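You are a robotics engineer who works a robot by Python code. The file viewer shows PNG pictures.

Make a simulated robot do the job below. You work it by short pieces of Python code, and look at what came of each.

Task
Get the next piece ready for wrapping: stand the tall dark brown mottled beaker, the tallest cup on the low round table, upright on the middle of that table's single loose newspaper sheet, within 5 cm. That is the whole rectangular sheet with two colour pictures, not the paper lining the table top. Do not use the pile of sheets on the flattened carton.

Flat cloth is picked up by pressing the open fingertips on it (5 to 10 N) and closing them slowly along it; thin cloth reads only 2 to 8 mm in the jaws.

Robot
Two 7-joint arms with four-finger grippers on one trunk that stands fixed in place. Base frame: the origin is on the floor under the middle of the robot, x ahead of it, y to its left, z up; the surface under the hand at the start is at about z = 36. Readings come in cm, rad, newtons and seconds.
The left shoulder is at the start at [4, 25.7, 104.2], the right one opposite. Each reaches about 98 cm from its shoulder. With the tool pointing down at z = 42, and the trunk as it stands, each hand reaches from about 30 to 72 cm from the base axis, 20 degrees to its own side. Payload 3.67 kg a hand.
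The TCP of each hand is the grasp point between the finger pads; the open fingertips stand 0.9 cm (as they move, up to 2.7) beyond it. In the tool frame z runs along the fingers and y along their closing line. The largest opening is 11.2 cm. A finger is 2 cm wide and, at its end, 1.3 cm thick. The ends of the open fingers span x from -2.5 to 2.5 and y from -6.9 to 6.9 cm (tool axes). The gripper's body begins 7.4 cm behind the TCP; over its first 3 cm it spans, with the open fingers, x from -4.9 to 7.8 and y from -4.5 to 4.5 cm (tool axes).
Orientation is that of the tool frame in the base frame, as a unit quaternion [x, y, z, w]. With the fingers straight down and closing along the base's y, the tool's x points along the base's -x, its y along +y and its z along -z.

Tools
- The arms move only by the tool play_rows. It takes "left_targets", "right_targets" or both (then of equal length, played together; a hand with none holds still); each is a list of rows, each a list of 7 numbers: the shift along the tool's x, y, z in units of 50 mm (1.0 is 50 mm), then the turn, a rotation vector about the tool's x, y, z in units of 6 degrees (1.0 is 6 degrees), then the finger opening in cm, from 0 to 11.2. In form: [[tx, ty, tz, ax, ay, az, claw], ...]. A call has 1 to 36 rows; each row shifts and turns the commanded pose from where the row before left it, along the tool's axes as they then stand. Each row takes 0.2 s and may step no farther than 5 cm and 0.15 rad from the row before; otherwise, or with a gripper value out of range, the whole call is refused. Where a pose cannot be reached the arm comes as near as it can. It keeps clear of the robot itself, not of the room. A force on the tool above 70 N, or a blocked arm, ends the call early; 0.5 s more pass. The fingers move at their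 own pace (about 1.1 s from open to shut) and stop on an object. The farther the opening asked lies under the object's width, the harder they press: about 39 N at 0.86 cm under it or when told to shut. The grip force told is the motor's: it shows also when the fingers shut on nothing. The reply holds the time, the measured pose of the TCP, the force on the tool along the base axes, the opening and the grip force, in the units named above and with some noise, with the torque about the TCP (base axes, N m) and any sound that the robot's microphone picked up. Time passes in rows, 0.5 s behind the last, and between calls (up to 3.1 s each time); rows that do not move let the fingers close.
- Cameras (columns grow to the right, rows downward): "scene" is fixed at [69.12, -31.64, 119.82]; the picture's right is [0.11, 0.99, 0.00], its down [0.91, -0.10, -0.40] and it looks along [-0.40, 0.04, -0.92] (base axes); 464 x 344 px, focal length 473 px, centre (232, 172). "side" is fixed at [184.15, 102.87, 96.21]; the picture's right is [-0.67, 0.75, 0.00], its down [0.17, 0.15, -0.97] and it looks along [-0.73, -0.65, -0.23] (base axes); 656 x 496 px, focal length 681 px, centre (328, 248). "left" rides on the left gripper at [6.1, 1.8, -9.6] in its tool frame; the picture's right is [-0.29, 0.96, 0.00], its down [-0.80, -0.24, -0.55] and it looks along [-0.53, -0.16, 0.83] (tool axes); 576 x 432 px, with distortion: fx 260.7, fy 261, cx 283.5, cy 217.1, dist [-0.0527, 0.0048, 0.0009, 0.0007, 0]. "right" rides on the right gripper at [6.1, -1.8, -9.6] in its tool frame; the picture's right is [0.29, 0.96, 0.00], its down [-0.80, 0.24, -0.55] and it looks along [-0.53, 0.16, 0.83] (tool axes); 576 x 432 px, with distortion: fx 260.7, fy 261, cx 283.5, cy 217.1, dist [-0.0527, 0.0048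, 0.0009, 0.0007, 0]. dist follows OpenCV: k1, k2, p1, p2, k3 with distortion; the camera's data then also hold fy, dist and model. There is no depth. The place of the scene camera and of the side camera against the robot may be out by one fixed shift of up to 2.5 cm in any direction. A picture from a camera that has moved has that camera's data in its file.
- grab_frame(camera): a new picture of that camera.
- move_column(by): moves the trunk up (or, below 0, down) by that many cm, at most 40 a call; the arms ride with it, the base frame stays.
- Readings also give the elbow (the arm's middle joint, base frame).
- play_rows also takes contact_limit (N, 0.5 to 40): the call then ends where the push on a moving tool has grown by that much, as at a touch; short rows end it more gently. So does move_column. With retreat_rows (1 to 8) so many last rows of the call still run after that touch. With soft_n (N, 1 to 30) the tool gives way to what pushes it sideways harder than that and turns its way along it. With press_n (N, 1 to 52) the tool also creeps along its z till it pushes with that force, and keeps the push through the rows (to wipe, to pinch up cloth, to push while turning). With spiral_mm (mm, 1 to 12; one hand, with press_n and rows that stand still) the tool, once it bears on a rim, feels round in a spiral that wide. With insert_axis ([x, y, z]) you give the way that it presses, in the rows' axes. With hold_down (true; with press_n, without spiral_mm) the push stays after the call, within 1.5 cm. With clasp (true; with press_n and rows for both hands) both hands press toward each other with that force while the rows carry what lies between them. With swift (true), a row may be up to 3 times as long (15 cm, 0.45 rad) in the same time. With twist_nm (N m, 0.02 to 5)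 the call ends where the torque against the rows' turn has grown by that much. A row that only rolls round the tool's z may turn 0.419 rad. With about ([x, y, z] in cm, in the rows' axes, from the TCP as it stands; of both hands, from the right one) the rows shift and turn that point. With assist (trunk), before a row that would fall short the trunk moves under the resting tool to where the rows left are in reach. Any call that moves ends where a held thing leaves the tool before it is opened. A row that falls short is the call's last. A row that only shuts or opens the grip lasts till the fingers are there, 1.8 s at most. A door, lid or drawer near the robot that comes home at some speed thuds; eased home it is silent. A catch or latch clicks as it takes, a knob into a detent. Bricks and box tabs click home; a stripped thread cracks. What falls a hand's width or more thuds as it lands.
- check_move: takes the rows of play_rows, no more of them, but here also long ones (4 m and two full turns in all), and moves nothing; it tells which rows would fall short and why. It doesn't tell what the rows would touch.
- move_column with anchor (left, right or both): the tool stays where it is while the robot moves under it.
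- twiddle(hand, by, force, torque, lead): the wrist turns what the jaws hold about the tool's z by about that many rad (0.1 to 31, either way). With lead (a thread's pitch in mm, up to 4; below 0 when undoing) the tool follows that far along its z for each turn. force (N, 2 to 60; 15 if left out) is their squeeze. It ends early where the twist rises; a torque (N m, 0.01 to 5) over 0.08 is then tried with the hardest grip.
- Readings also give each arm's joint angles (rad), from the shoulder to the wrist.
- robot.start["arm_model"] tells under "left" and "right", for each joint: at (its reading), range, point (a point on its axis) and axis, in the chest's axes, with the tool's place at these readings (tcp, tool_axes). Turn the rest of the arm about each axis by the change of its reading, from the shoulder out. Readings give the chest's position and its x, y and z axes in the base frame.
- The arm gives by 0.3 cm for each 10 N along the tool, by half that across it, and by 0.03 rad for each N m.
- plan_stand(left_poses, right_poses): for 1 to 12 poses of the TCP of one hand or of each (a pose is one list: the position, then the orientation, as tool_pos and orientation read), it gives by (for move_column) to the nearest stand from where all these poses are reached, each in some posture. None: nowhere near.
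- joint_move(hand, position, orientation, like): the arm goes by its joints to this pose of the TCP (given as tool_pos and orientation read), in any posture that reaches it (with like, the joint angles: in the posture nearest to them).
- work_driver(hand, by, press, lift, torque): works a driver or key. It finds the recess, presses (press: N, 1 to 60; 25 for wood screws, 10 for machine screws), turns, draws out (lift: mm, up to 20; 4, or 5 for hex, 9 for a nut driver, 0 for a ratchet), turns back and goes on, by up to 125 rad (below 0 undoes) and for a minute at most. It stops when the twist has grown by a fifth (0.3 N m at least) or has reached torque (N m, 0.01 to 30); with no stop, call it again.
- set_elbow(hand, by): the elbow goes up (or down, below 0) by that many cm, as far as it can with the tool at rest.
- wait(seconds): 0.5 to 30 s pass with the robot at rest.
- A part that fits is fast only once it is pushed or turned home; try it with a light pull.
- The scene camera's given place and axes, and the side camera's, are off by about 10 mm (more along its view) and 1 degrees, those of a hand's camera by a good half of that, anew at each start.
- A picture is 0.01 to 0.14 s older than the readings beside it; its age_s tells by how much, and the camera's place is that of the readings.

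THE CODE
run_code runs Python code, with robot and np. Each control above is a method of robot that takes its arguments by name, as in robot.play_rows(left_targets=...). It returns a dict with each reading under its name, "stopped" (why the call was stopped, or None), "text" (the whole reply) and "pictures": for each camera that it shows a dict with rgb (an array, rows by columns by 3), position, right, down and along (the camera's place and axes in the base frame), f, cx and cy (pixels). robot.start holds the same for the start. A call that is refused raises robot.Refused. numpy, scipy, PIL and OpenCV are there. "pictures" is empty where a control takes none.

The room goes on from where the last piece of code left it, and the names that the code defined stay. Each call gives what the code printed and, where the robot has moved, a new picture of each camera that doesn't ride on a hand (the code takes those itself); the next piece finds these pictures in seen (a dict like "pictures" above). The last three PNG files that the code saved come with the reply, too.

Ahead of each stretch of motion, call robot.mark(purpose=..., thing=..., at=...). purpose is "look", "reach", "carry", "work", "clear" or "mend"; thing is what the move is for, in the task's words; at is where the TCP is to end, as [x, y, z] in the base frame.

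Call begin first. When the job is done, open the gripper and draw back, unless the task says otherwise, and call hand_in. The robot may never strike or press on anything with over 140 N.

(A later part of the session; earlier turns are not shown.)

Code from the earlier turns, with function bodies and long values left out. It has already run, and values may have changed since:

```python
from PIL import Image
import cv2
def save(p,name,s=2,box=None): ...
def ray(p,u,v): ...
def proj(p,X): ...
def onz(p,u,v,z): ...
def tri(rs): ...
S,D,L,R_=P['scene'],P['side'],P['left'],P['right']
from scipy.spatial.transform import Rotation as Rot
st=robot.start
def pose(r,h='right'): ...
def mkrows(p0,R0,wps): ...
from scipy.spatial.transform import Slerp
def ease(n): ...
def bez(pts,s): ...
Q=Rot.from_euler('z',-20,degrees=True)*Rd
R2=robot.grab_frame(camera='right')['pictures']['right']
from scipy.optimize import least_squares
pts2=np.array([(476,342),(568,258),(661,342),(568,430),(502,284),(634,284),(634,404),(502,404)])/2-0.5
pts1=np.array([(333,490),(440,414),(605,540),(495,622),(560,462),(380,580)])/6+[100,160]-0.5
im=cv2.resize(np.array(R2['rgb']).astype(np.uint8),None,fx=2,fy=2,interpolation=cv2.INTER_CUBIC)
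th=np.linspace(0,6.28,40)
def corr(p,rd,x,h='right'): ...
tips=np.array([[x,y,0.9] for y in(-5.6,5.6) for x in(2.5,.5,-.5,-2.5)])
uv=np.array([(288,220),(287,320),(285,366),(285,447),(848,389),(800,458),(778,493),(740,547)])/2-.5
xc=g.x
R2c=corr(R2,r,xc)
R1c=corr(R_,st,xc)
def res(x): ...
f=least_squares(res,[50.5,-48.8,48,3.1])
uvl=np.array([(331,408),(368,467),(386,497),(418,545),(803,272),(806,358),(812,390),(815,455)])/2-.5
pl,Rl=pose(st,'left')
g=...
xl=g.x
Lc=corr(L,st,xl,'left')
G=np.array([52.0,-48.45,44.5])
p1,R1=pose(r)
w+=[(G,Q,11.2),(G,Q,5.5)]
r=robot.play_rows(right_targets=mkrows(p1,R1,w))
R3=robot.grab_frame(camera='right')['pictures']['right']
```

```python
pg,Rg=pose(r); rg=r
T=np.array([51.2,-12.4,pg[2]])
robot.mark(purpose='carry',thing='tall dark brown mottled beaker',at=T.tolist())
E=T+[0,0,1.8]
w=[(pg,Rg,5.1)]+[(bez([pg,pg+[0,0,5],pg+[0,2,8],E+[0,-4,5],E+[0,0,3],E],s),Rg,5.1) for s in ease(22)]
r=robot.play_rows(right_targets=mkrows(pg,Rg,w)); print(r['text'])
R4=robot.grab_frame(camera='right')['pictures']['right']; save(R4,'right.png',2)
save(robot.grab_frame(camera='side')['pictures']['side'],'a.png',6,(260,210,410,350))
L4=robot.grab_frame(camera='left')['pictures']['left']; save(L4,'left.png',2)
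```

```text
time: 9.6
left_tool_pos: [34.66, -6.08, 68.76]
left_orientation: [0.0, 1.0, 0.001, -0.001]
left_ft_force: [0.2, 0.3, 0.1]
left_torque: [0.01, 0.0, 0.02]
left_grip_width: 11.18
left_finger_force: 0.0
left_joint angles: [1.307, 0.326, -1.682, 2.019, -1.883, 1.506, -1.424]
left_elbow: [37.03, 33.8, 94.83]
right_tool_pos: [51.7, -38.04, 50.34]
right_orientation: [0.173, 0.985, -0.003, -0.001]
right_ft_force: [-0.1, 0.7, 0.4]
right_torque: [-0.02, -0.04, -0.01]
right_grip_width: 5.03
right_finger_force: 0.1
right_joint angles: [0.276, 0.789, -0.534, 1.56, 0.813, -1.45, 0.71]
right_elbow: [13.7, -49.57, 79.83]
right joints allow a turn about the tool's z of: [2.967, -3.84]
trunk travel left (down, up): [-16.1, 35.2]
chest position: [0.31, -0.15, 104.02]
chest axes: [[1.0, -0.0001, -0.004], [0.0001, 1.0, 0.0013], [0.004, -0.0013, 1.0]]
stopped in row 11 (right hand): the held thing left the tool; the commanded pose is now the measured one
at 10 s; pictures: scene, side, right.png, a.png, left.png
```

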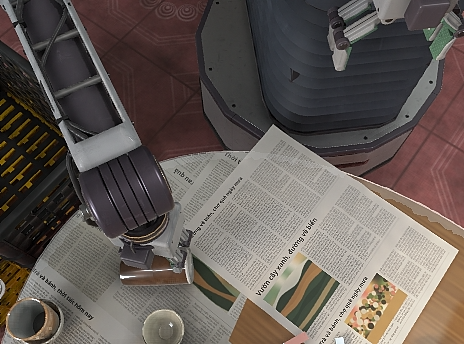

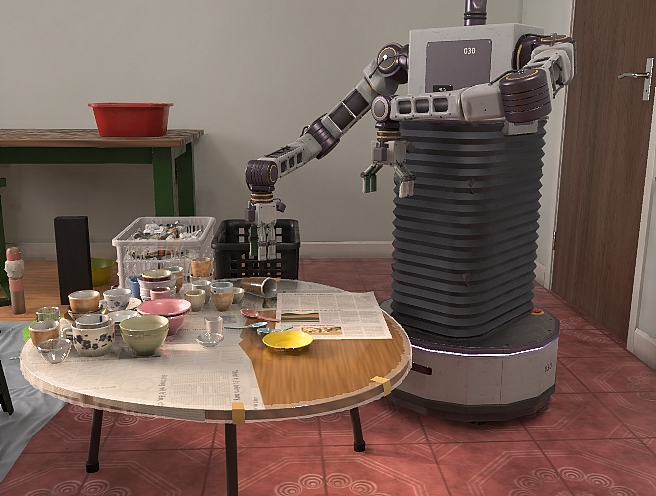

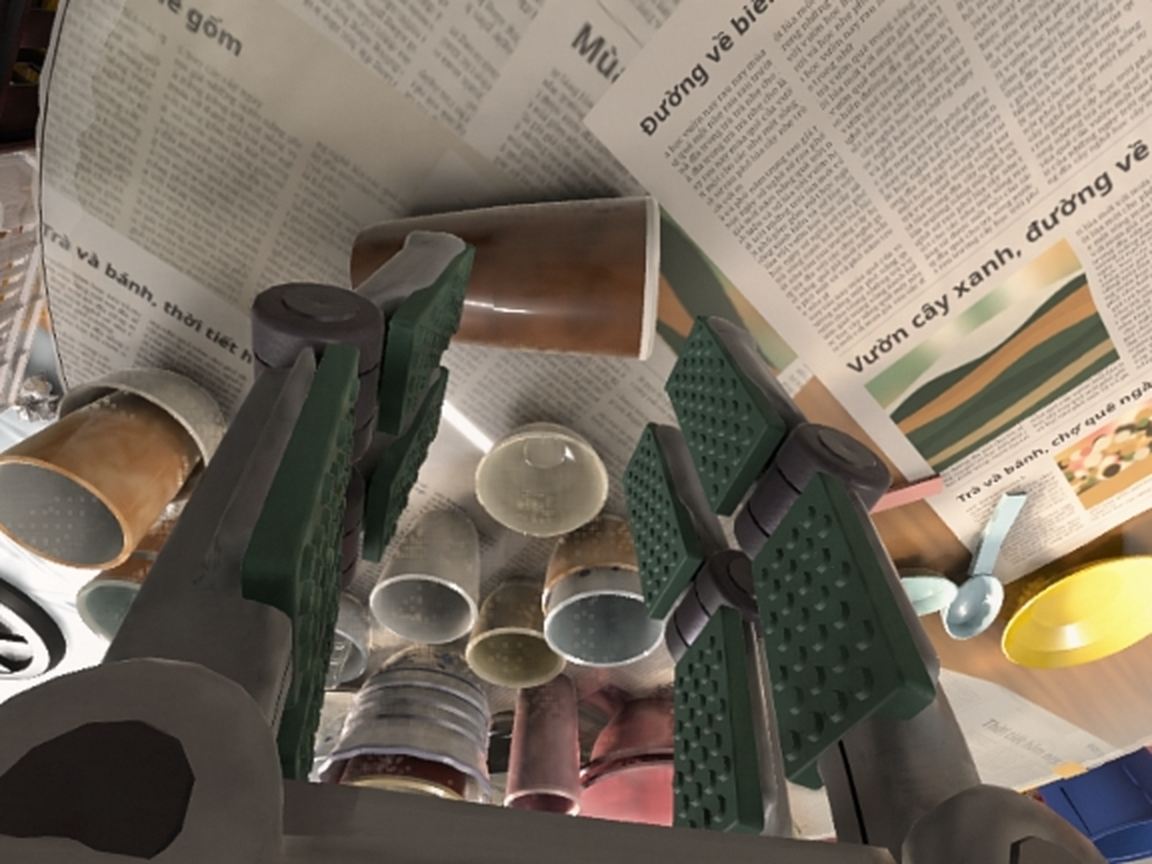

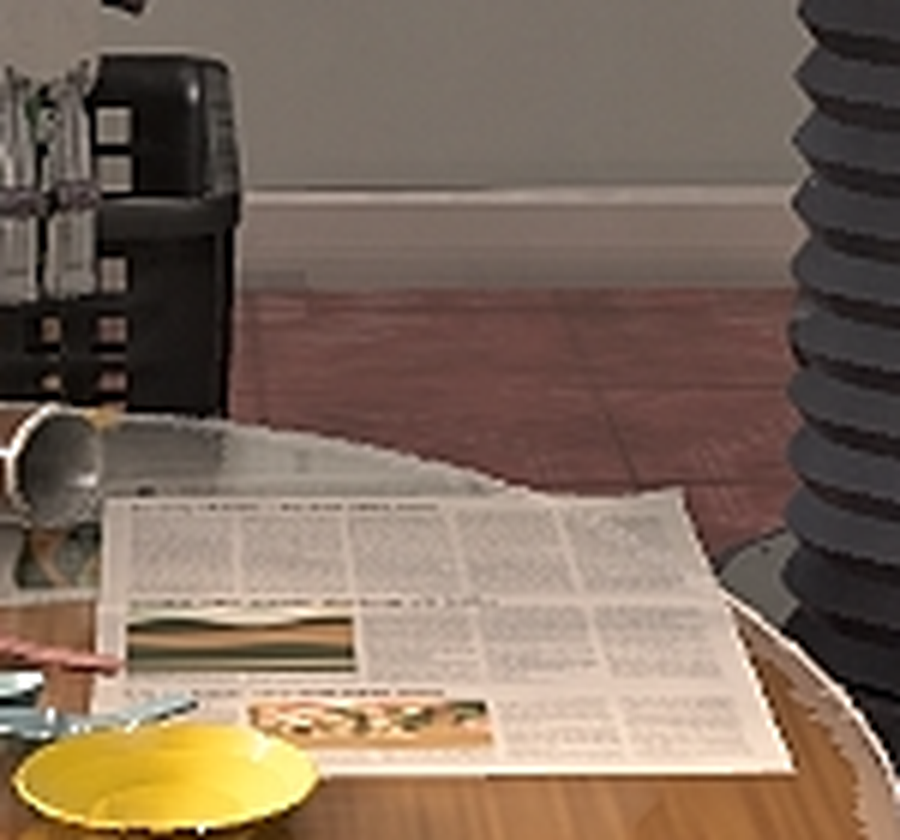

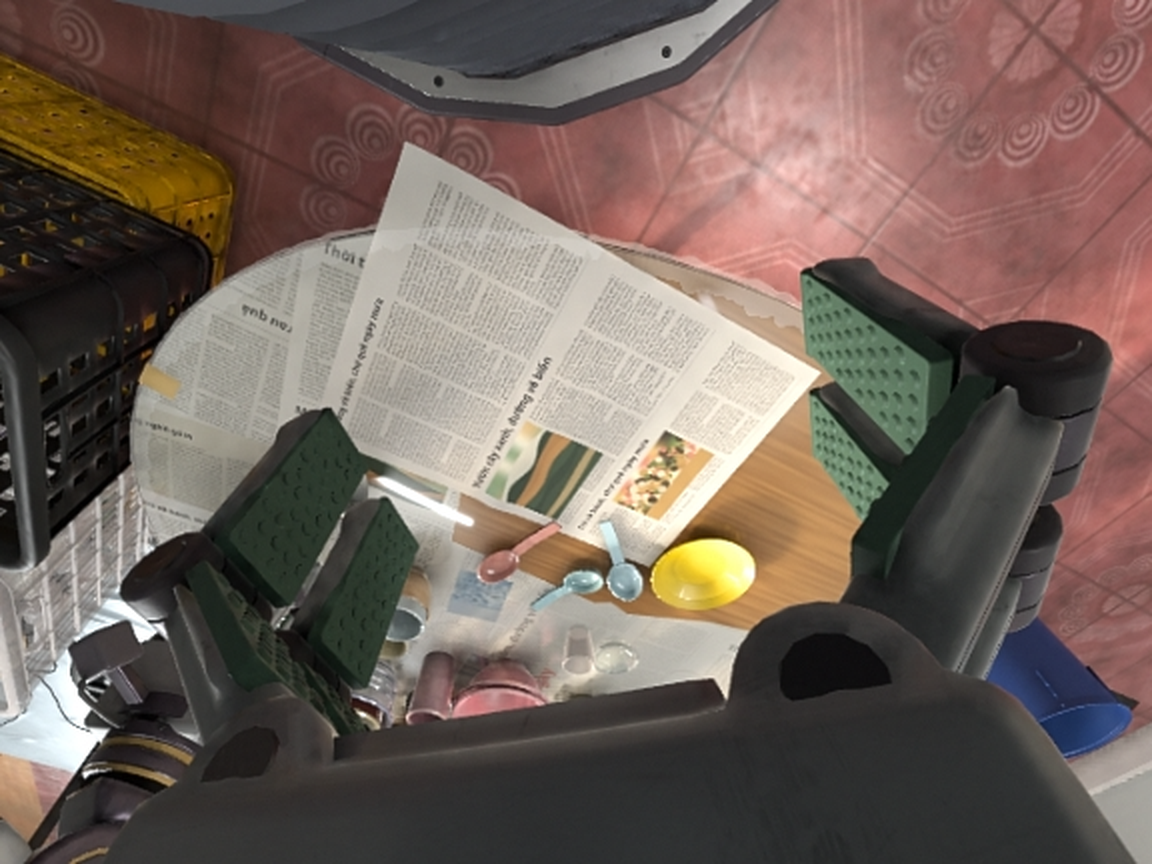

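```python
rr=robot.grab_frame(camera='right'); print(rr.keys()); print(rr['text'])
R5=rr['pictures']['right']; r5=r
save(R5,'a.png',6,(160,80,360,280))
save(robot.grab_frame(camera='scene')['pictures']['scene'],'b.png',8,(90,230,230,344))
save(robot.grab_frame(camera='side')['pictures']['side'],'c.png',5,(120,220,420,370))
```

```text
dict_keys(['stopped', 'text', 'taken', 'pictures'])
taken
at 10 s; pictures: a.png, b.png, c.png
```

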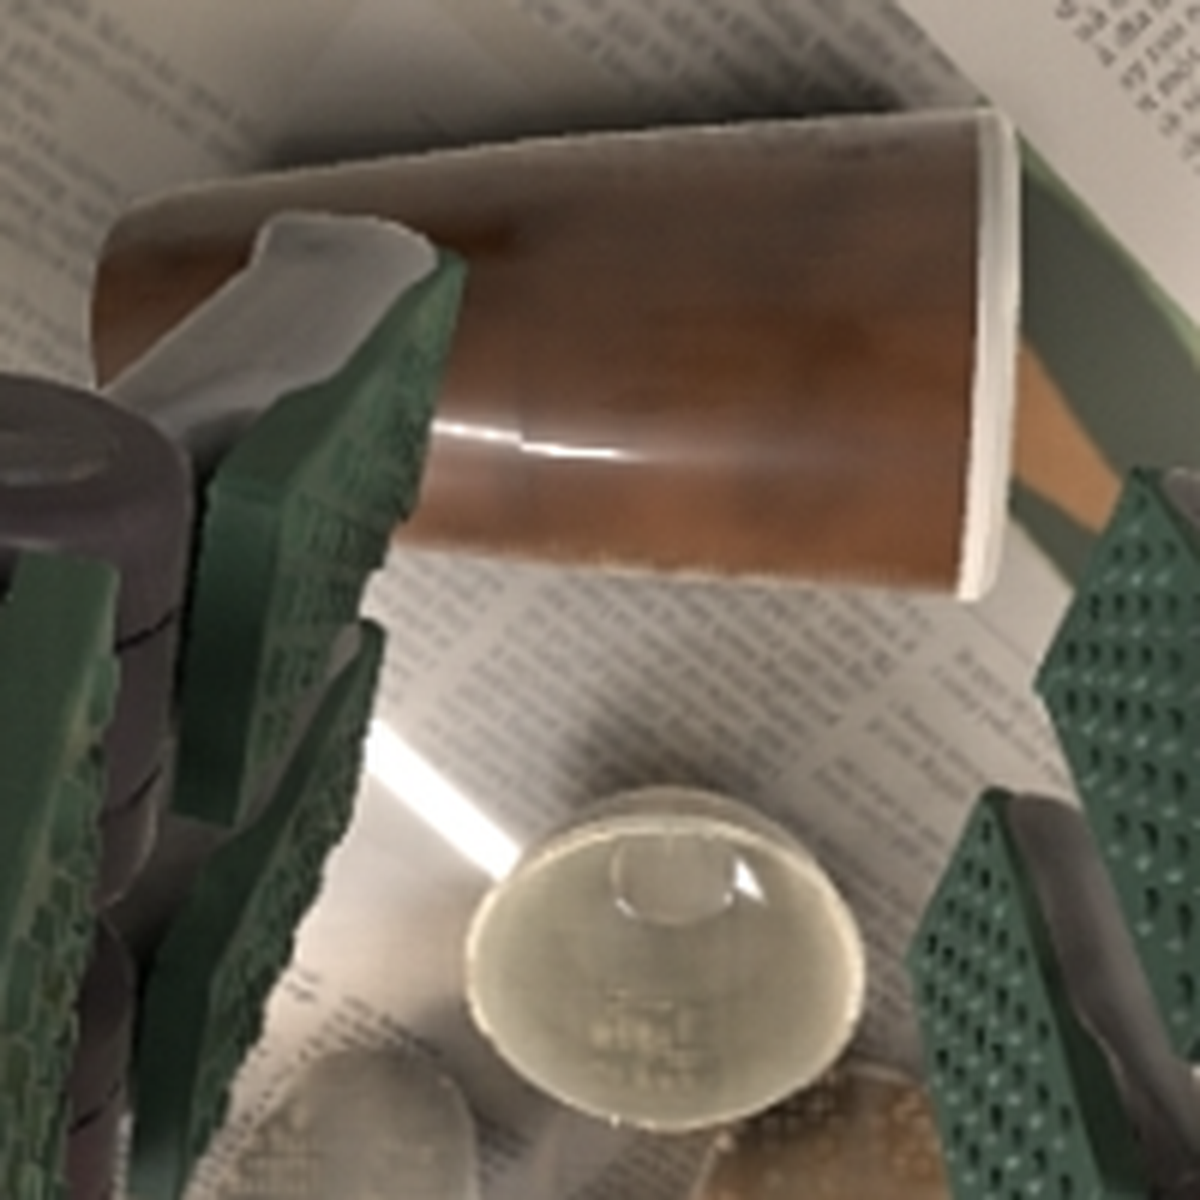

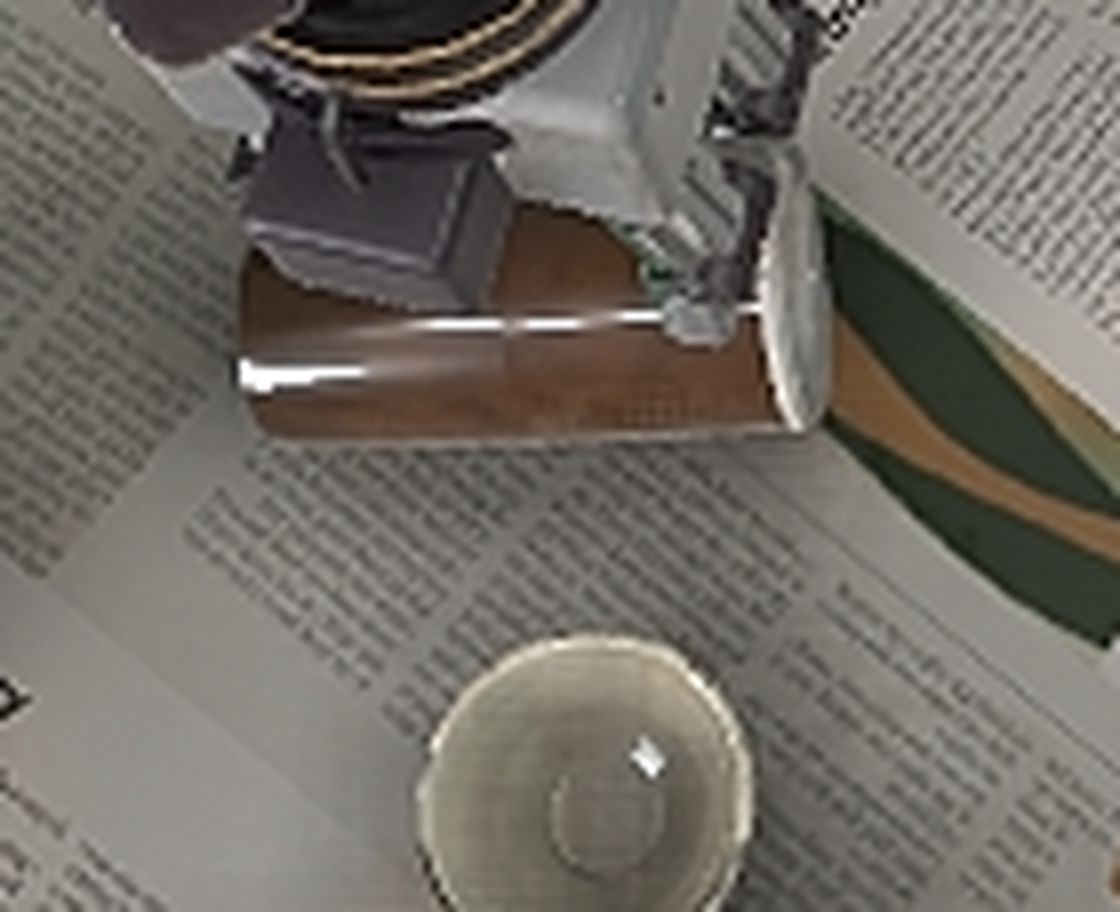

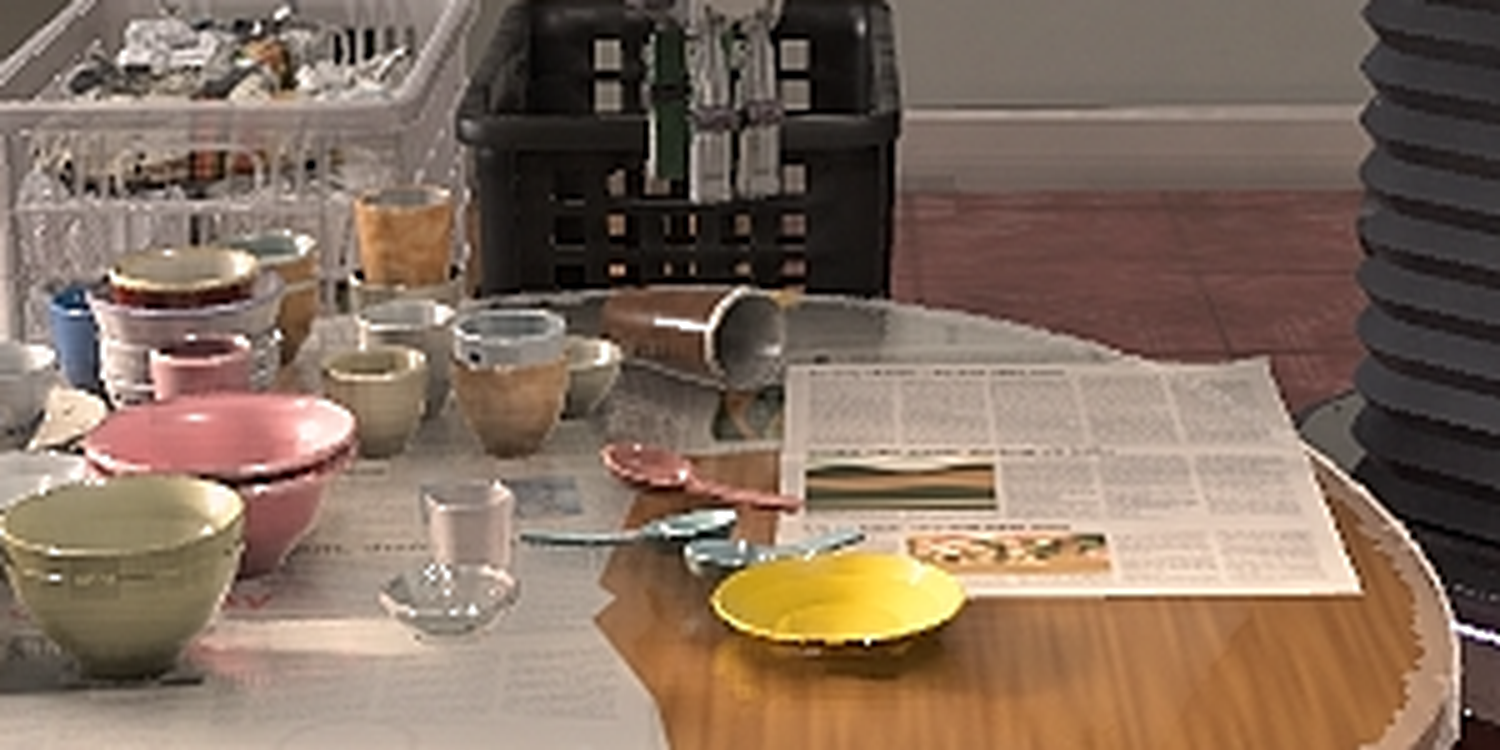

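```python
R3c=corr(R3,rg,xc); R5c=corr(R5,r5,xc); R4c=corr(R4,r5,xc)
print('diff',np.abs(np.array(R4['rgb'],float)-R5['rgb'])[95:180,240:335].mean())
sift=cv2.SIFT_create(contrastThreshold=0.02)
def feats(p):
    g=cv2.cvtColor(np.array(p['rgb']).astype(np.uint8),cv2.COLOR_RGB2GRAY); return sift.detectAndCompute(g,None)
def match(a,b):
    ka,da=feats(a);kb,db=feats(b)
    return [(ka[m.queryIdx].pt,kb[m.trainIdx].pt) for m,n in cv2.BFMatcher().knnMatch(da,db,k=2) if m.distance<0.7*n.distance]
for nm,a,b in (('25',R2c,R5c),('35',R3c,R5c),('15',R1c,R5c),('12',R1c,R2c)):
    X=[tri([ray(a,*u),ray(b,*v)]) for u,v in match(a,b)]
    X=np.array([[*x,e[0]] for x,e in X if e[0]<0.25 and 34<x[2]<38 and x[0]<62])
    print(nm,len(X),np.median(X,0),X[:,2].std())
zt=35.7
top=np.array([(170,192),(320,165),(520,138),(750,122),(975,110)])/6+[160,80]-.5
bot=np.array([(400,545),(560,567),(750,584),(958,601)])/6+[160,80]-.5
# rim centre x,y ; yaw ; rim radius ; taper
def model(x):
    a=np.array([np.cos(x[2])*np.cos(x[4]),np.sin(x[2])*np.cos(x[4]),np.sin(x[4])]); c=np.array([x[0],x[1],zt+x[3]]); return a,c
def sr(x,p,u,v):
    a,c=model(x); o,d=ray(p,u,v); n=np.cross(a,d); n/=np.linalg.norm(n)
    s=np.linalg.lstsq(np.c_[a,-d],o-c,rcond=None)[0][0]; return s,abs((o-c)@n)
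def res(x):
    o=[]
    for u,v in np.r_[top[1:],bot]:
        s,q=sr(x,R5c,u,v); o.append(q-(x[3]+s*np.tan(x[4])))
    o.append(sr(x,R5c,160+1015/6-.5,80+125/6-.5)[0]+sr(x,R5c,160+995/6-.5,80+590/6-.5)[0])
    return o
h=least_squares(res,[52,-35,1.57,3.1,0.05]); print(h.x,np.degrees(h.x[[2,4]]),h.fun)
for u,v in np.r_[top,bot,[[160+120/6,80+215/6]]]: print(np.round(sr(h.x,R5c,u,v),2))
print('bowl',tri([ray(R5c,160+665/6-.5,80+975/6-.5),ray(R2c,733/2-.5,448/2-.5)]), onz(R5c,160+670/6,80+815/6,39.3))
print('rim in grasp',[onz(R3c,u/2-.5,v/2-.5,46.4) for u,v in((362,490),(750,495),(556,345),(556,641))])
for u,v in((848,389),(1010,548),(800,458),(922,628)):
    o,d=ray(R2c,u/2-.5,v/2-.5); o=R1.inv().apply(o-p1); d=R1.inv().apply(d); print('pad',o+d*(5.6-o[1])/d[1])
p5,Rr5=pose(r5)
for u,v in((698,317),(772,430),(665,385),(718,515)):
    o,d=ray(R4c,u/2-.5,v/2-.5); o=Rr5.inv().apply(o-p5); d=Rr5.inv().apply(d); print('pad5',o+d*(2.515-o[1])/d[1])
print(st['arm_model']['right'])
```

```text
diff 8.34968008255934
25 143 [ 45.66 -43.33  35.25   0.05] 0.1422237342753554
35 103 [ 45.72 -51.53  35.18   0.02] 0.1872418636568829
15 14 [ 54.895 -19.98   36.115   0.06 ] 0.21479107076792595
12 13 [ 46.58 -29.44  35.79   0.07] 0.14914351136488896
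[ 52.28  -34.314   1.529   3.101   0.075] [87.612  4.275] [-0.048  0.059  0.023 -0.034 -0.041  0.046  0.023 -0.028 -0.   ]
[-10.86   2.09]
[-8.8  2.4]
[-6.17  2.7 ]
[-3.27  2.88]
[-0.53  3.03]
[-7.95  2.47]
[-5.75  2.72]
[-3.19  2.89]
[-0.45  3.04]
[-11.56   1.77]
bowl (array([ 62.21, -39.49,  38.63]), [np.float64(0.02), np.float64(0.02)]) [ 58.714 -39.047  39.3  ]
rim in grasp [array([ 51.413, -51.623,  46.4  ]), array([ 51.814, -45.313,  46.4  ]), array([ 49.044, -48.3  ,  46.4  ]), array([ 55.544, -48.719,  46.4  ])]
pad [2.422 5.6   0.865]
pad [ 2.608  5.6   -3.832]
pad [0.531 5.6   0.916]
pad [ 0.809  5.6   -3.799]
pad5 [2.678 2.515 1.861]
pad5 [ 2.818  2.515 -2.628]
pad5 [0.947 2.515 1.973]
pad5 [ 1.194  2.515 -2.593]
{'at': [-0.18186, 1.95599, -0.48869, 2.36736, 1.34652, -0.82903, 0.821], 'range': [[-1.15192, 2.96706], [-0.40143, 2.56563], [-2.56563, 2.56563], [0.03491, 2.51327], [-2.86234, 2.86234], [-2.00713, 2.00713], [-3.00197, 3.00197]], 'point': [[3.65, -17.91, 0.14], [3.65, -25.46, 0.15], [4.35, -35.22, 4.07], [8.55, -58.58, 11.32], [17.0, -54.21, 2.19], [30.74, -39.59, -16.13], [30.77, -39.61, -21.63]], 'axis': [[0.0, -1.0, 0.0019], [-0.9841, 0.0003, 0.1775], [0.0667, -0.926, 0.3715], [0.6073, 0.3331, 0.7213], [0.5058, 0.538, -0.6743], [0.7324, -0.6809, 0.0062], [0.0057, -0.003, -1.0]], 'slides': [False, False, False, False, False, False, False], 'tcp': [30.87, -39.66, -38.28], 'tool_axes': [[-1.0, -0.0009, -0.0057], [-0.0009, 1.0, -0.003], [0.0057, -0.003, -1.0]]}
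at 10 s; pictures: none, as the robot has not moved
```

```python
views=[(R_,st),(R2,{'right_tool_pos':p1,'right_orientation':R1.as_quat()}),(R3,rg),(R5,r5)]
M=[]
for i in range(4):
    for j in range(i+1,4):
        a,b=corr(*views[i],xc),corr(*views[j],xc); k=[]
        for u,v in match(a,b):
            x,e=tri([ray(a,*u),ray(b,*v)])
            if e[0]<0.25 and 34.6<x[2]<36.6 and x[0]<66: k.append((i,j,u,v))
        M+=k[::max(1,len(k)//40)]
def cam(i,x):
    q=corr(*views[i],x[:6]); q['f']=q['f']*(1+x[7]); q['fy']=q['fy']*(1+x[7]); return q
def res(x):
    C=[cam(i,x) for i in range(4)]; o=[]
    for i,j,u,v in M: o+=list(proj(C[i],onz(C[j],*v,x[6]))[0]-u)
    return np.r_[o,(proj(C[1],p1+R1.apply(tips))-uv).ravel(),x[:3]/0.8,x[3:6]/0.008,x[7]/0.005]
b=least_squares(res,np.r_[xc,35.6,0],loss='soft_l1'); xb=b.x; print(len(M),xb,np.std(b.fun))
zt=xb[6]; R5c=cam(3,xb)
def resb(x):
    o=[]
    for u,v in np.r_[top[2:],bot[1:]]:
        s,q=sr(x,R5c,u,v); o.append(q-(x[3]+s*np.tan(x[4])))
    o.append(sr(x,R5c,160+1015/6-.5,80+125/6-.5)[0]+sr(x,R5c,160+995/6-.5,80+590/6-.5)[0])
    return o
h=least_squares(resb,[52,-35,1.57,3.1,0.05]); print(h.x,np.degrees(h.x[[2,4]]))
a,c=model(h.x); ah=np.array([np.cos(h.x[2]),np.sin(h.x[2]),0]); Z=np.array([0,0,1.])
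th=np.radians(30)
tz=-np.sin(th)*ah-np.cos(th)*Z; tx=np.cos(th)*ah-np.sin(th)*Z
Qg=Rot.from_matrix(np.c_[tx,np.cross(tz,tx),tz])
G=c-4.6*a; G[2]=zt+3.6; print(G,Qg.as_quat())
n=np.cross(a,Z); Up=Rot.from_rotvec(n/np.linalg.norm(n)*np.arccos(a@Z))
for yaw in (0,-20,-40,-60):
    Qf=Rot.from_euler('z',yaw,degrees=True)*Up*Qg; F=np.array([51.2,-12.4,zt+7])
    w=[(G-9*tz,Qg,8),(G,Qg,8),(G+[0,0,6],Qg,8),(F+[0,0,3],Qf,8),(F,Qf,8),(F+Qf.apply([0,0,-12]),Qf,8)]
    print(yaw,robot.check_move(right_targets=mkrows(p5,Rr5,w))['text'])
```

```text
178 [-0.691  0.556  1.391  0.005  0.    -0.011 35.432 -0.009] 0.6176692946134423
[ 52.295 -34.31    1.532   3.109   0.061] [87.782  3.483]
[ 52.117 -38.899  39.032] [ 0.696  0.67  -0.187  0.179]
0 every row is in reach
-20 every row is in reach
-40 every row is in reach
-60 every row is in reach
at 10 s; pictures: scene, side
```

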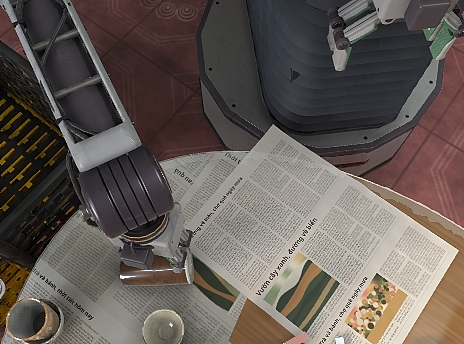

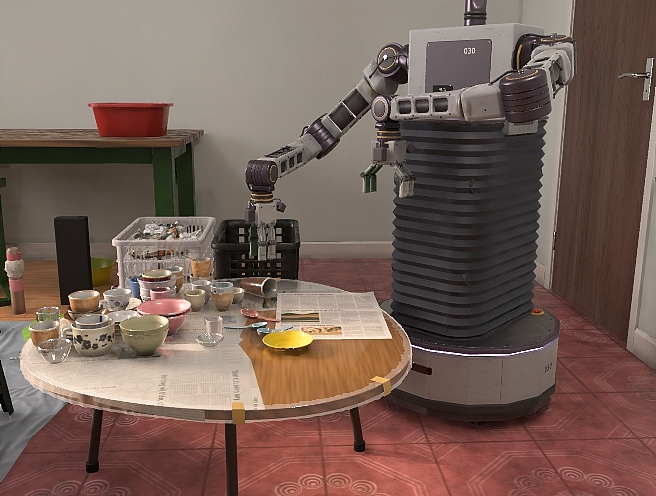

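```python
PG=G-8.5*tz
sl=Slerp([0,1],Rot.concatenate([Rr5,Qg]))
w=[(bez([p5,PG-2*tz,PG],s),sl(s),8.0) for s in ease(16)]
robot.mark(purpose='mend',thing='tall dark brown mottled beaker',at=PG.tolist())
r=robot.play_rows(right_targets=mkrows(p5,Rr5,w)); print(r['text']); r6=r
R6=robot.grab_frame(camera='right')['pictures']['right']; views.append((R6,r6)); R6c=cam(4,xb)
im=cv2.resize(np.array(R6['rgb']).astype(np.uint8),None,fx=2,fy=2,interpolation=cv2.INTER_CUBIC)
e1=np.cross(a,Z); e1/=np.linalg.norm(e1); e2=np.cross(a,e1); t=np.linspace(0,6.28,40)[:,None]
for s,q in((0,3.08),(-4.6,2.83),(-10.9,2.1)):
    for u,v in proj(R6c,c+s*a+q*(np.cos(t)*e1+np.sin(t)*e2)): cv2.circle(im,(int(2*u+1),int(2*v+1)),1,(0,255,255),-1)
Image.fromarray(im).save('a.png')
```

```text
time: 13.1
left_tool_pos: [34.66, -6.08, 68.76]
left_orientation: [0.0, 1.0, 0.001, -0.001]
left_ft_force: [0.2, -0.4, -0.5]
left_torque: [0.0, -0.02, -0.02]
left_grip_width: 11.18
left_finger_force: 0.0
left_joint angles: [1.307, 0.325, -1.682, 2.018, -1.883, 1.508, -1.424]
left_elbow: [37.05, 33.75, 94.85]
right_tool_pos: [52.32, -34.44, 46.48]
right_orientation: [0.696, 0.67, -0.185, 0.18]
right_ft_force: [0.6, 0.1, -0.4]
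right_torque: [-0.01, -0.01, -0.01]
right_grip_width: 7.97
right_finger_force: 0.1
right_joint angles: [0.293, 0.428, -0.578, 1.405, 0.049, -1.689, 2.046]
right_elbow: [15.81, -38.39, 73.6]
right joints allow a turn about the tool's z of: [1.396, -5.585]
trunk travel left (down, up): [-16.1, 35.2]
chest position: [0.31, -0.12, 104.01]
chest axes: [[1.0, 0.0, -0.0041], [0.0, 1.0, 0.0009], [0.0041, -0.0009, 1.0]]
at 13 s; pictures: scene, side, a.png
```

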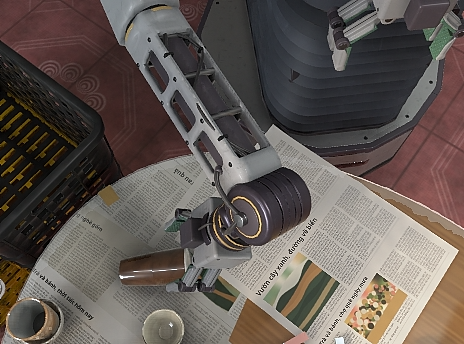

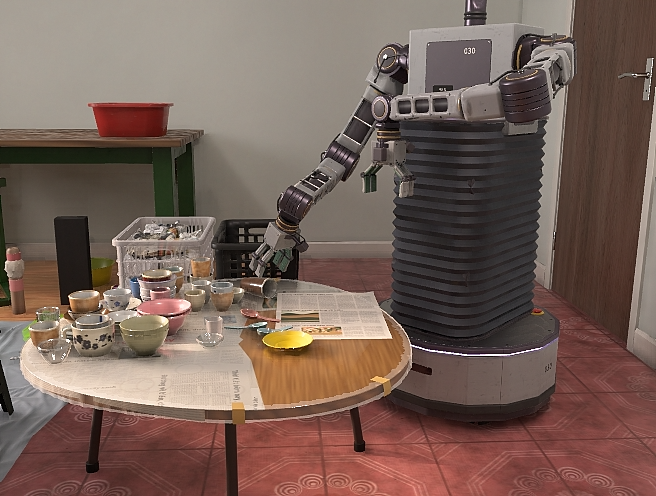

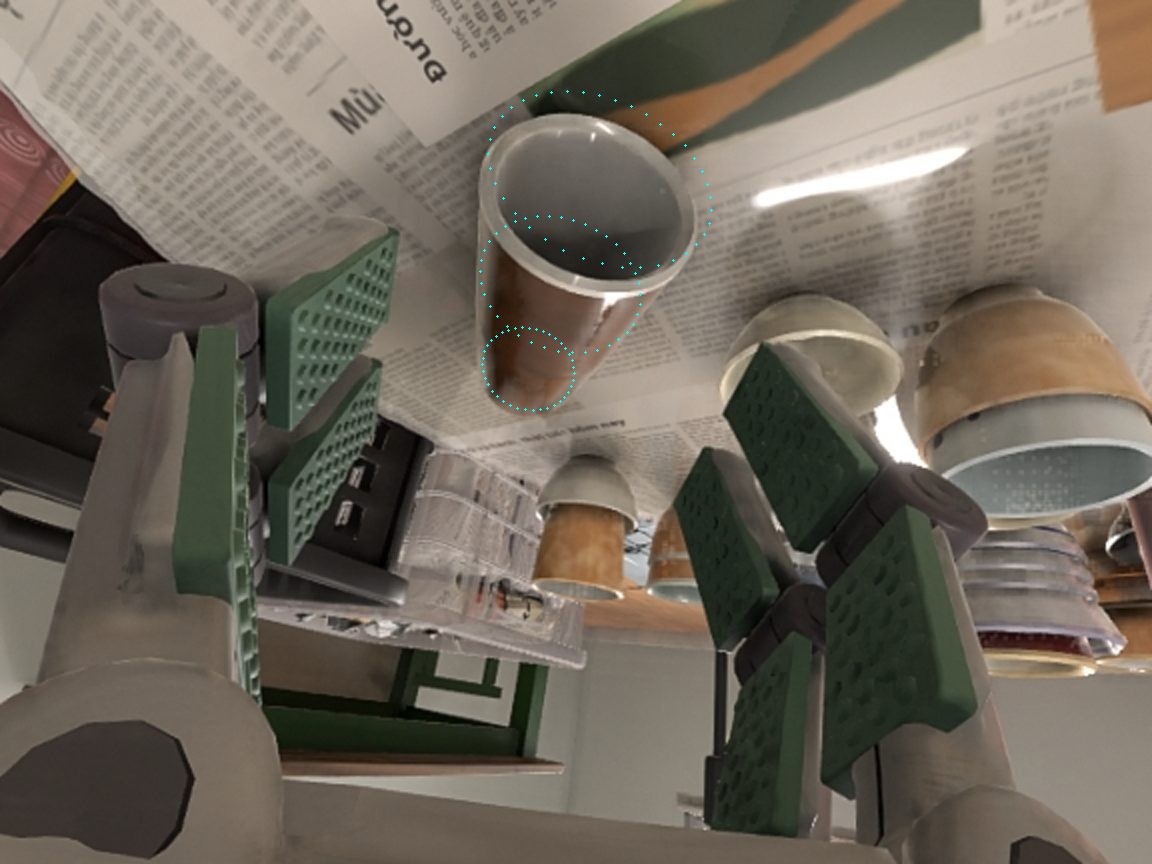

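```python
rim6=np.array([(480,190),(500,138),(565,113),(640,136),(697,215),(672,272),(607,297),(545,284),(498,243)])/2-.5
def rr_(x):
    o=[]
    for u,v in rim6:
        oo,d=ray(R6c,u,v); X=oo+d*((x[:3]-oo)@a)/(d@a); o.append(np.linalg.norm(X-x[:3])-3.08)
    return o
k=least_squares(rr_,c); print(c,k.x,k.fun)
for uvv,vv in (((422,147),(584,118)),):
    print(tri([ray(R6c,uvv[0]/2-.5,uvv[1]/2-.5),ray(R5c,vv[0]/2-.5,vv[1]/2-.5)]),onz(R6c,uvv[0]/2-.5,uvv[1]/2-.5,zt),onz(R5c,vv[0]/2-.5,vv[1]/2-.5,zt))
mm=match(R6c,R5c)
A=np.array([onz(R6c,*u,zt)[:2] for u,v in mm]);B=np.array([onz(R5c,*v,zt)[:2] for u,v in mm])
ok=np.linalg.norm(A-B,axis=1)<1.5; print(ok.sum(),np.median((A-B)[ok],0))
Mx,inl=cv2.estimateAffinePartial2D(B[ok],A[ok],ransacReprojThreshold=0.15); print(Mx,inl.sum(),R6c['position'])
print('G in this view',Mx@np.r_[G[:2],1])
for u,v in((477,310),(478,260),(484,380),(620,335),(645,302),(575,395)):
    print(np.round(sr([k.x[0],k.x[1],*h.x[2:]],R6c,u/2-.5,v/2-.5),2))
```

```text
[ 52.295 -34.31   38.541] [ 52.12  -34.614  39.262] [-0.129 -0.161  0.067  0.132 -0.05  -0.203  0.044  0.186  0.065]
(array([ 46.67, -36.87,  36.3 ]), [np.float64(0.04), np.float64(0.04)]) [ 46.436 -37.556  35.432] [ 46.652 -36.844  35.432]
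19 [-0.197 -0.619]
[[ 1.011  0.001 -0.687]
 [-0.001  1.011 -0.177]] 18 [ 51.179 -25.623  50.93 ]
G in this view [ 51.98 -39.57]
[-6.99  2.54]
[-4.13  2.77]
[-12.75   1.68]
[-5.01  2.79]
[-2.9   2.89]
[-10.39   2.54]
at 13 s; pictures: none, as the robot has not moved
```

```python
G=np.array([52.0,-39.4,39.35])
p6,Rr6=pose(r6)
robot.mark(purpose='mend',thing='tall dark brown mottled beaker',at=G.tolist())
w=[(p6+(G-p6)*s,Qg,8.0) for s in np.arange(1,9)/8]
r=robot.play_rows(right_targets=mkrows(p6,Rr6,w),contact_limit=6)
def show(r): print('\n'.join(l for l in r['text'].split('\n') if not l.startswith(('left','chest','trunk'))))
show(r)
if not r['stopped']:
    r=robot.play_rows(right_targets=[[0,0,0,0,0,0,3.5]]*2); show(r)
r7=r
R7=robot.grab_frame(camera='right')['pictures']['right']; save(R7,'right.png',2)
save(robot.grab_frame(camera='side')['pictures']['side'],'a.png',7,(200,210,330,330))
save(robot.grab_frame(camera='scene')['pictures']['scene'],'b.png',7,(90,210,250,344))
```

```text
time: 16.9
right_tool_pos: [51.88, -39.48, 39.36]
right_orientation: [0.698, 0.668, -0.185, 0.18]
right_ft_force: [0.4, 0.3, -0.4]
right_torque: [-0.04, 0.0, -0.02]
right_grip_width: 7.97
right_finger_force: 0.0
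right_joint angles: [0.293, 0.419, -0.56, 1.182, 0.038, -1.475, 2.028]
right_elbow: [16.03, -38.22, 73.5]
right joints allow a turn about the tool's z of: [1.396, -5.585]
time: 17.9
right_tool_pos: [52.02, -39.4, 39.55]
right_orientation: [0.697, 0.667, -0.187, 0.183]
right_ft_force: [0.2, -0.3, 2.5]
right_mean force: [0.1, 0.04, 1.3]
right_torque: [0.04, -0.14, 0.0]
right_grip_width: 5.52
right_finger_force: 38.6
right_joint angles: [0.293, 0.417, -0.562, 1.18, 0.033, -1.477, 2.032]
right_elbow: [16.09, -38.46, 73.66]
right joints allow a turn about the tool's z of: [1.396, -5.585]
at 18 s; pictures: scene, side, right.png, a.png, b.png
```

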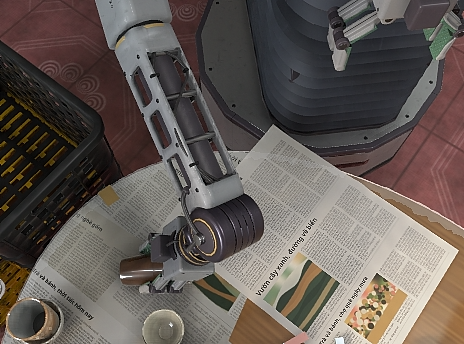

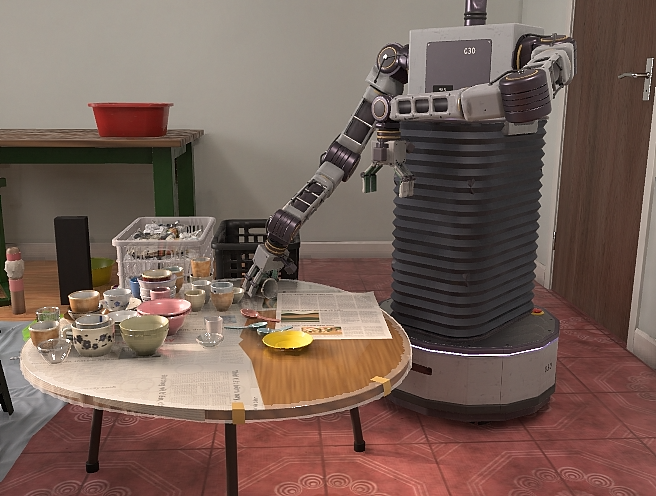

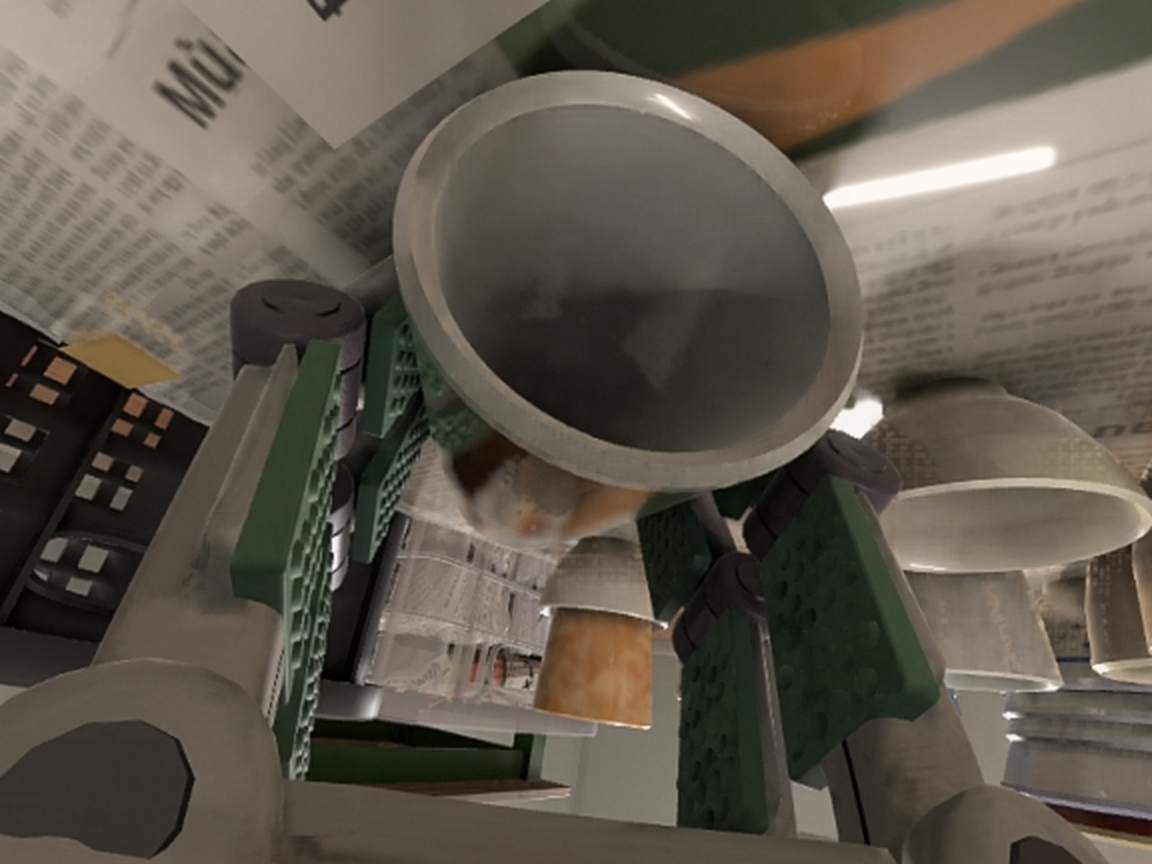

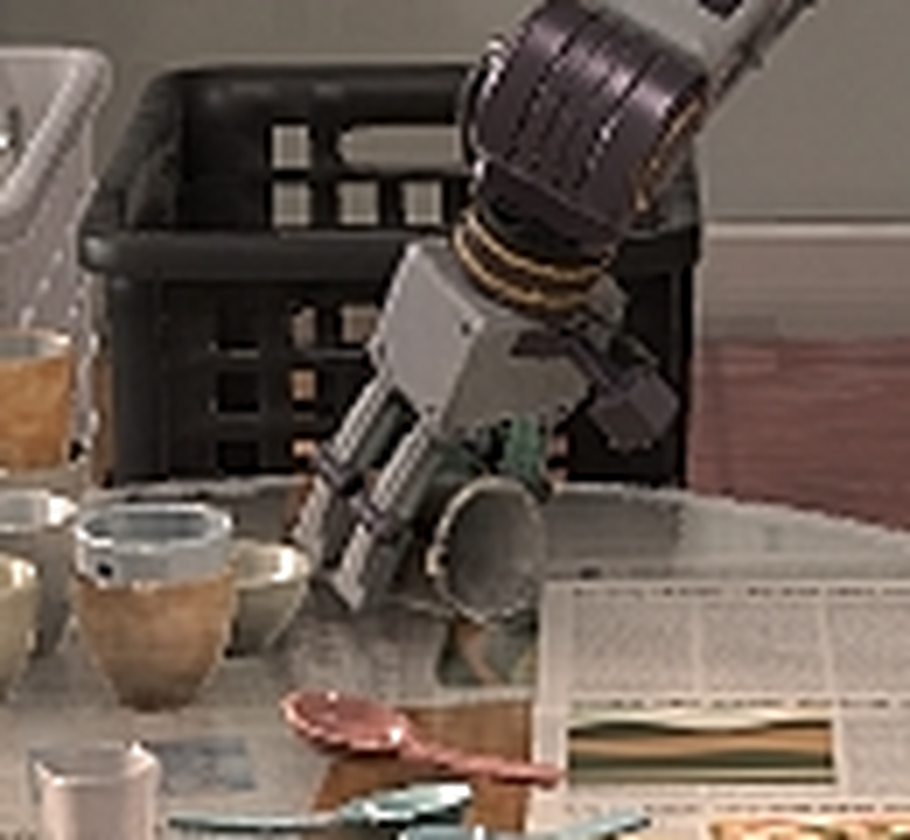

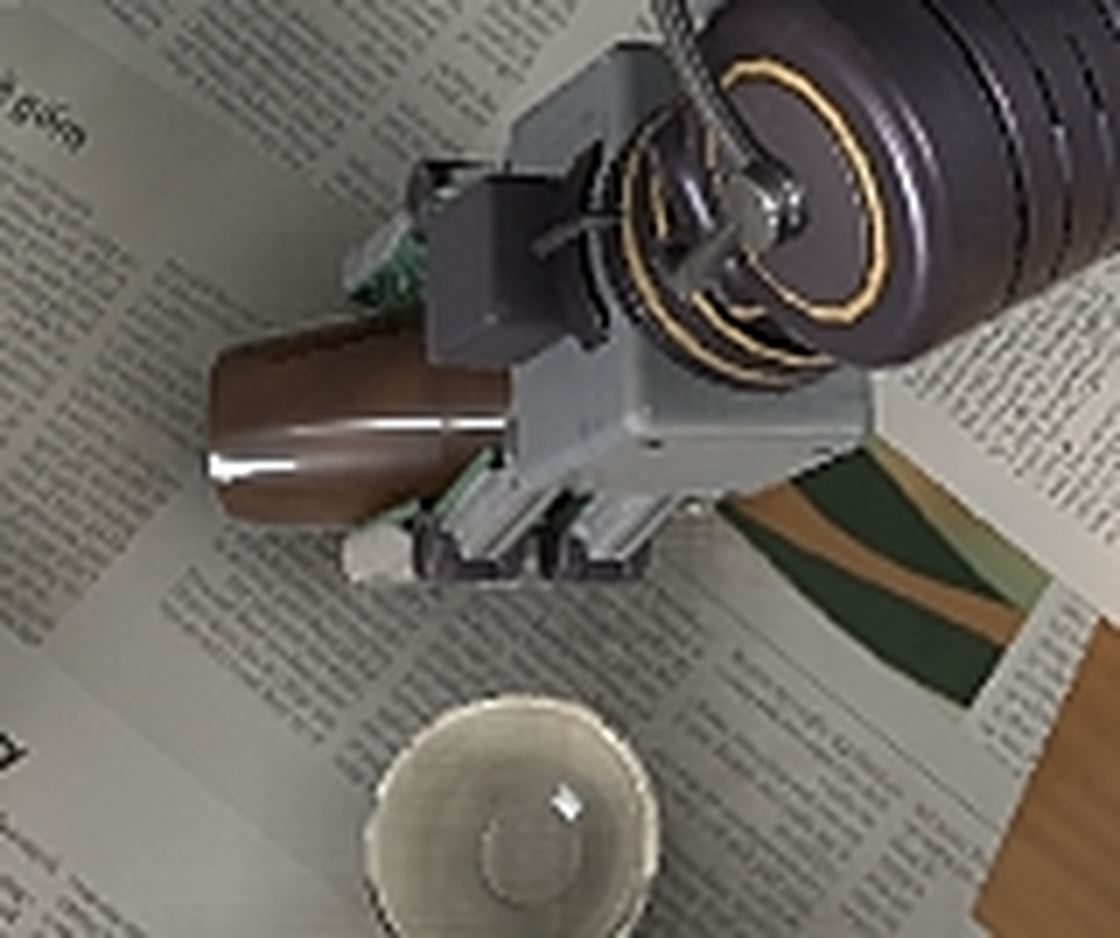

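```python
p7,Rr7=pose(r7)
robot.mark(purpose='mend',thing='tall dark brown mottled beaker',at=(p7+[0,0,3]).tolist())
w=[(p7+np.array([0,0,3.])*s,Rr7,3.5) for s in ease(5)]
r=robot.play_rows(right_targets=mkrows(p7,Rr7,w)); show(r); r8=r
R8=robot.grab_frame(camera='right')['pictures']['right']; save(R8,'right.png',2)
D8=robot.grab_frame(camera='side')['pictures']['side'];save(D8,'a.png',7,(200,210,330,330))
S8=robot.grab_frame(camera='scene')['pictures']['scene'];save(S8,'b.png',7,(90,210,250,344))
```

```text
time: 19.4
right_tool_pos: [51.95, -39.57, 42.43]
right_orientation: [0.697, 0.668, -0.189, 0.179]
right_ft_force: [-0.2, 0.3, -1.4]
right_torque: [-0.01, -0.01, -0.01]
right_grip_width: 5.52
right_finger_force: 38.2
right_joint angles: [0.284, 0.461, -0.559, 1.283, 0.068, -1.552, 2.023]
right_elbow: [15.57, -39.7, 73.97]
right joints allow a turn about the tool's z of: [1.396, -5.585]
at 19 s; pictures: scene, side, right.png, a.png, b.png
```

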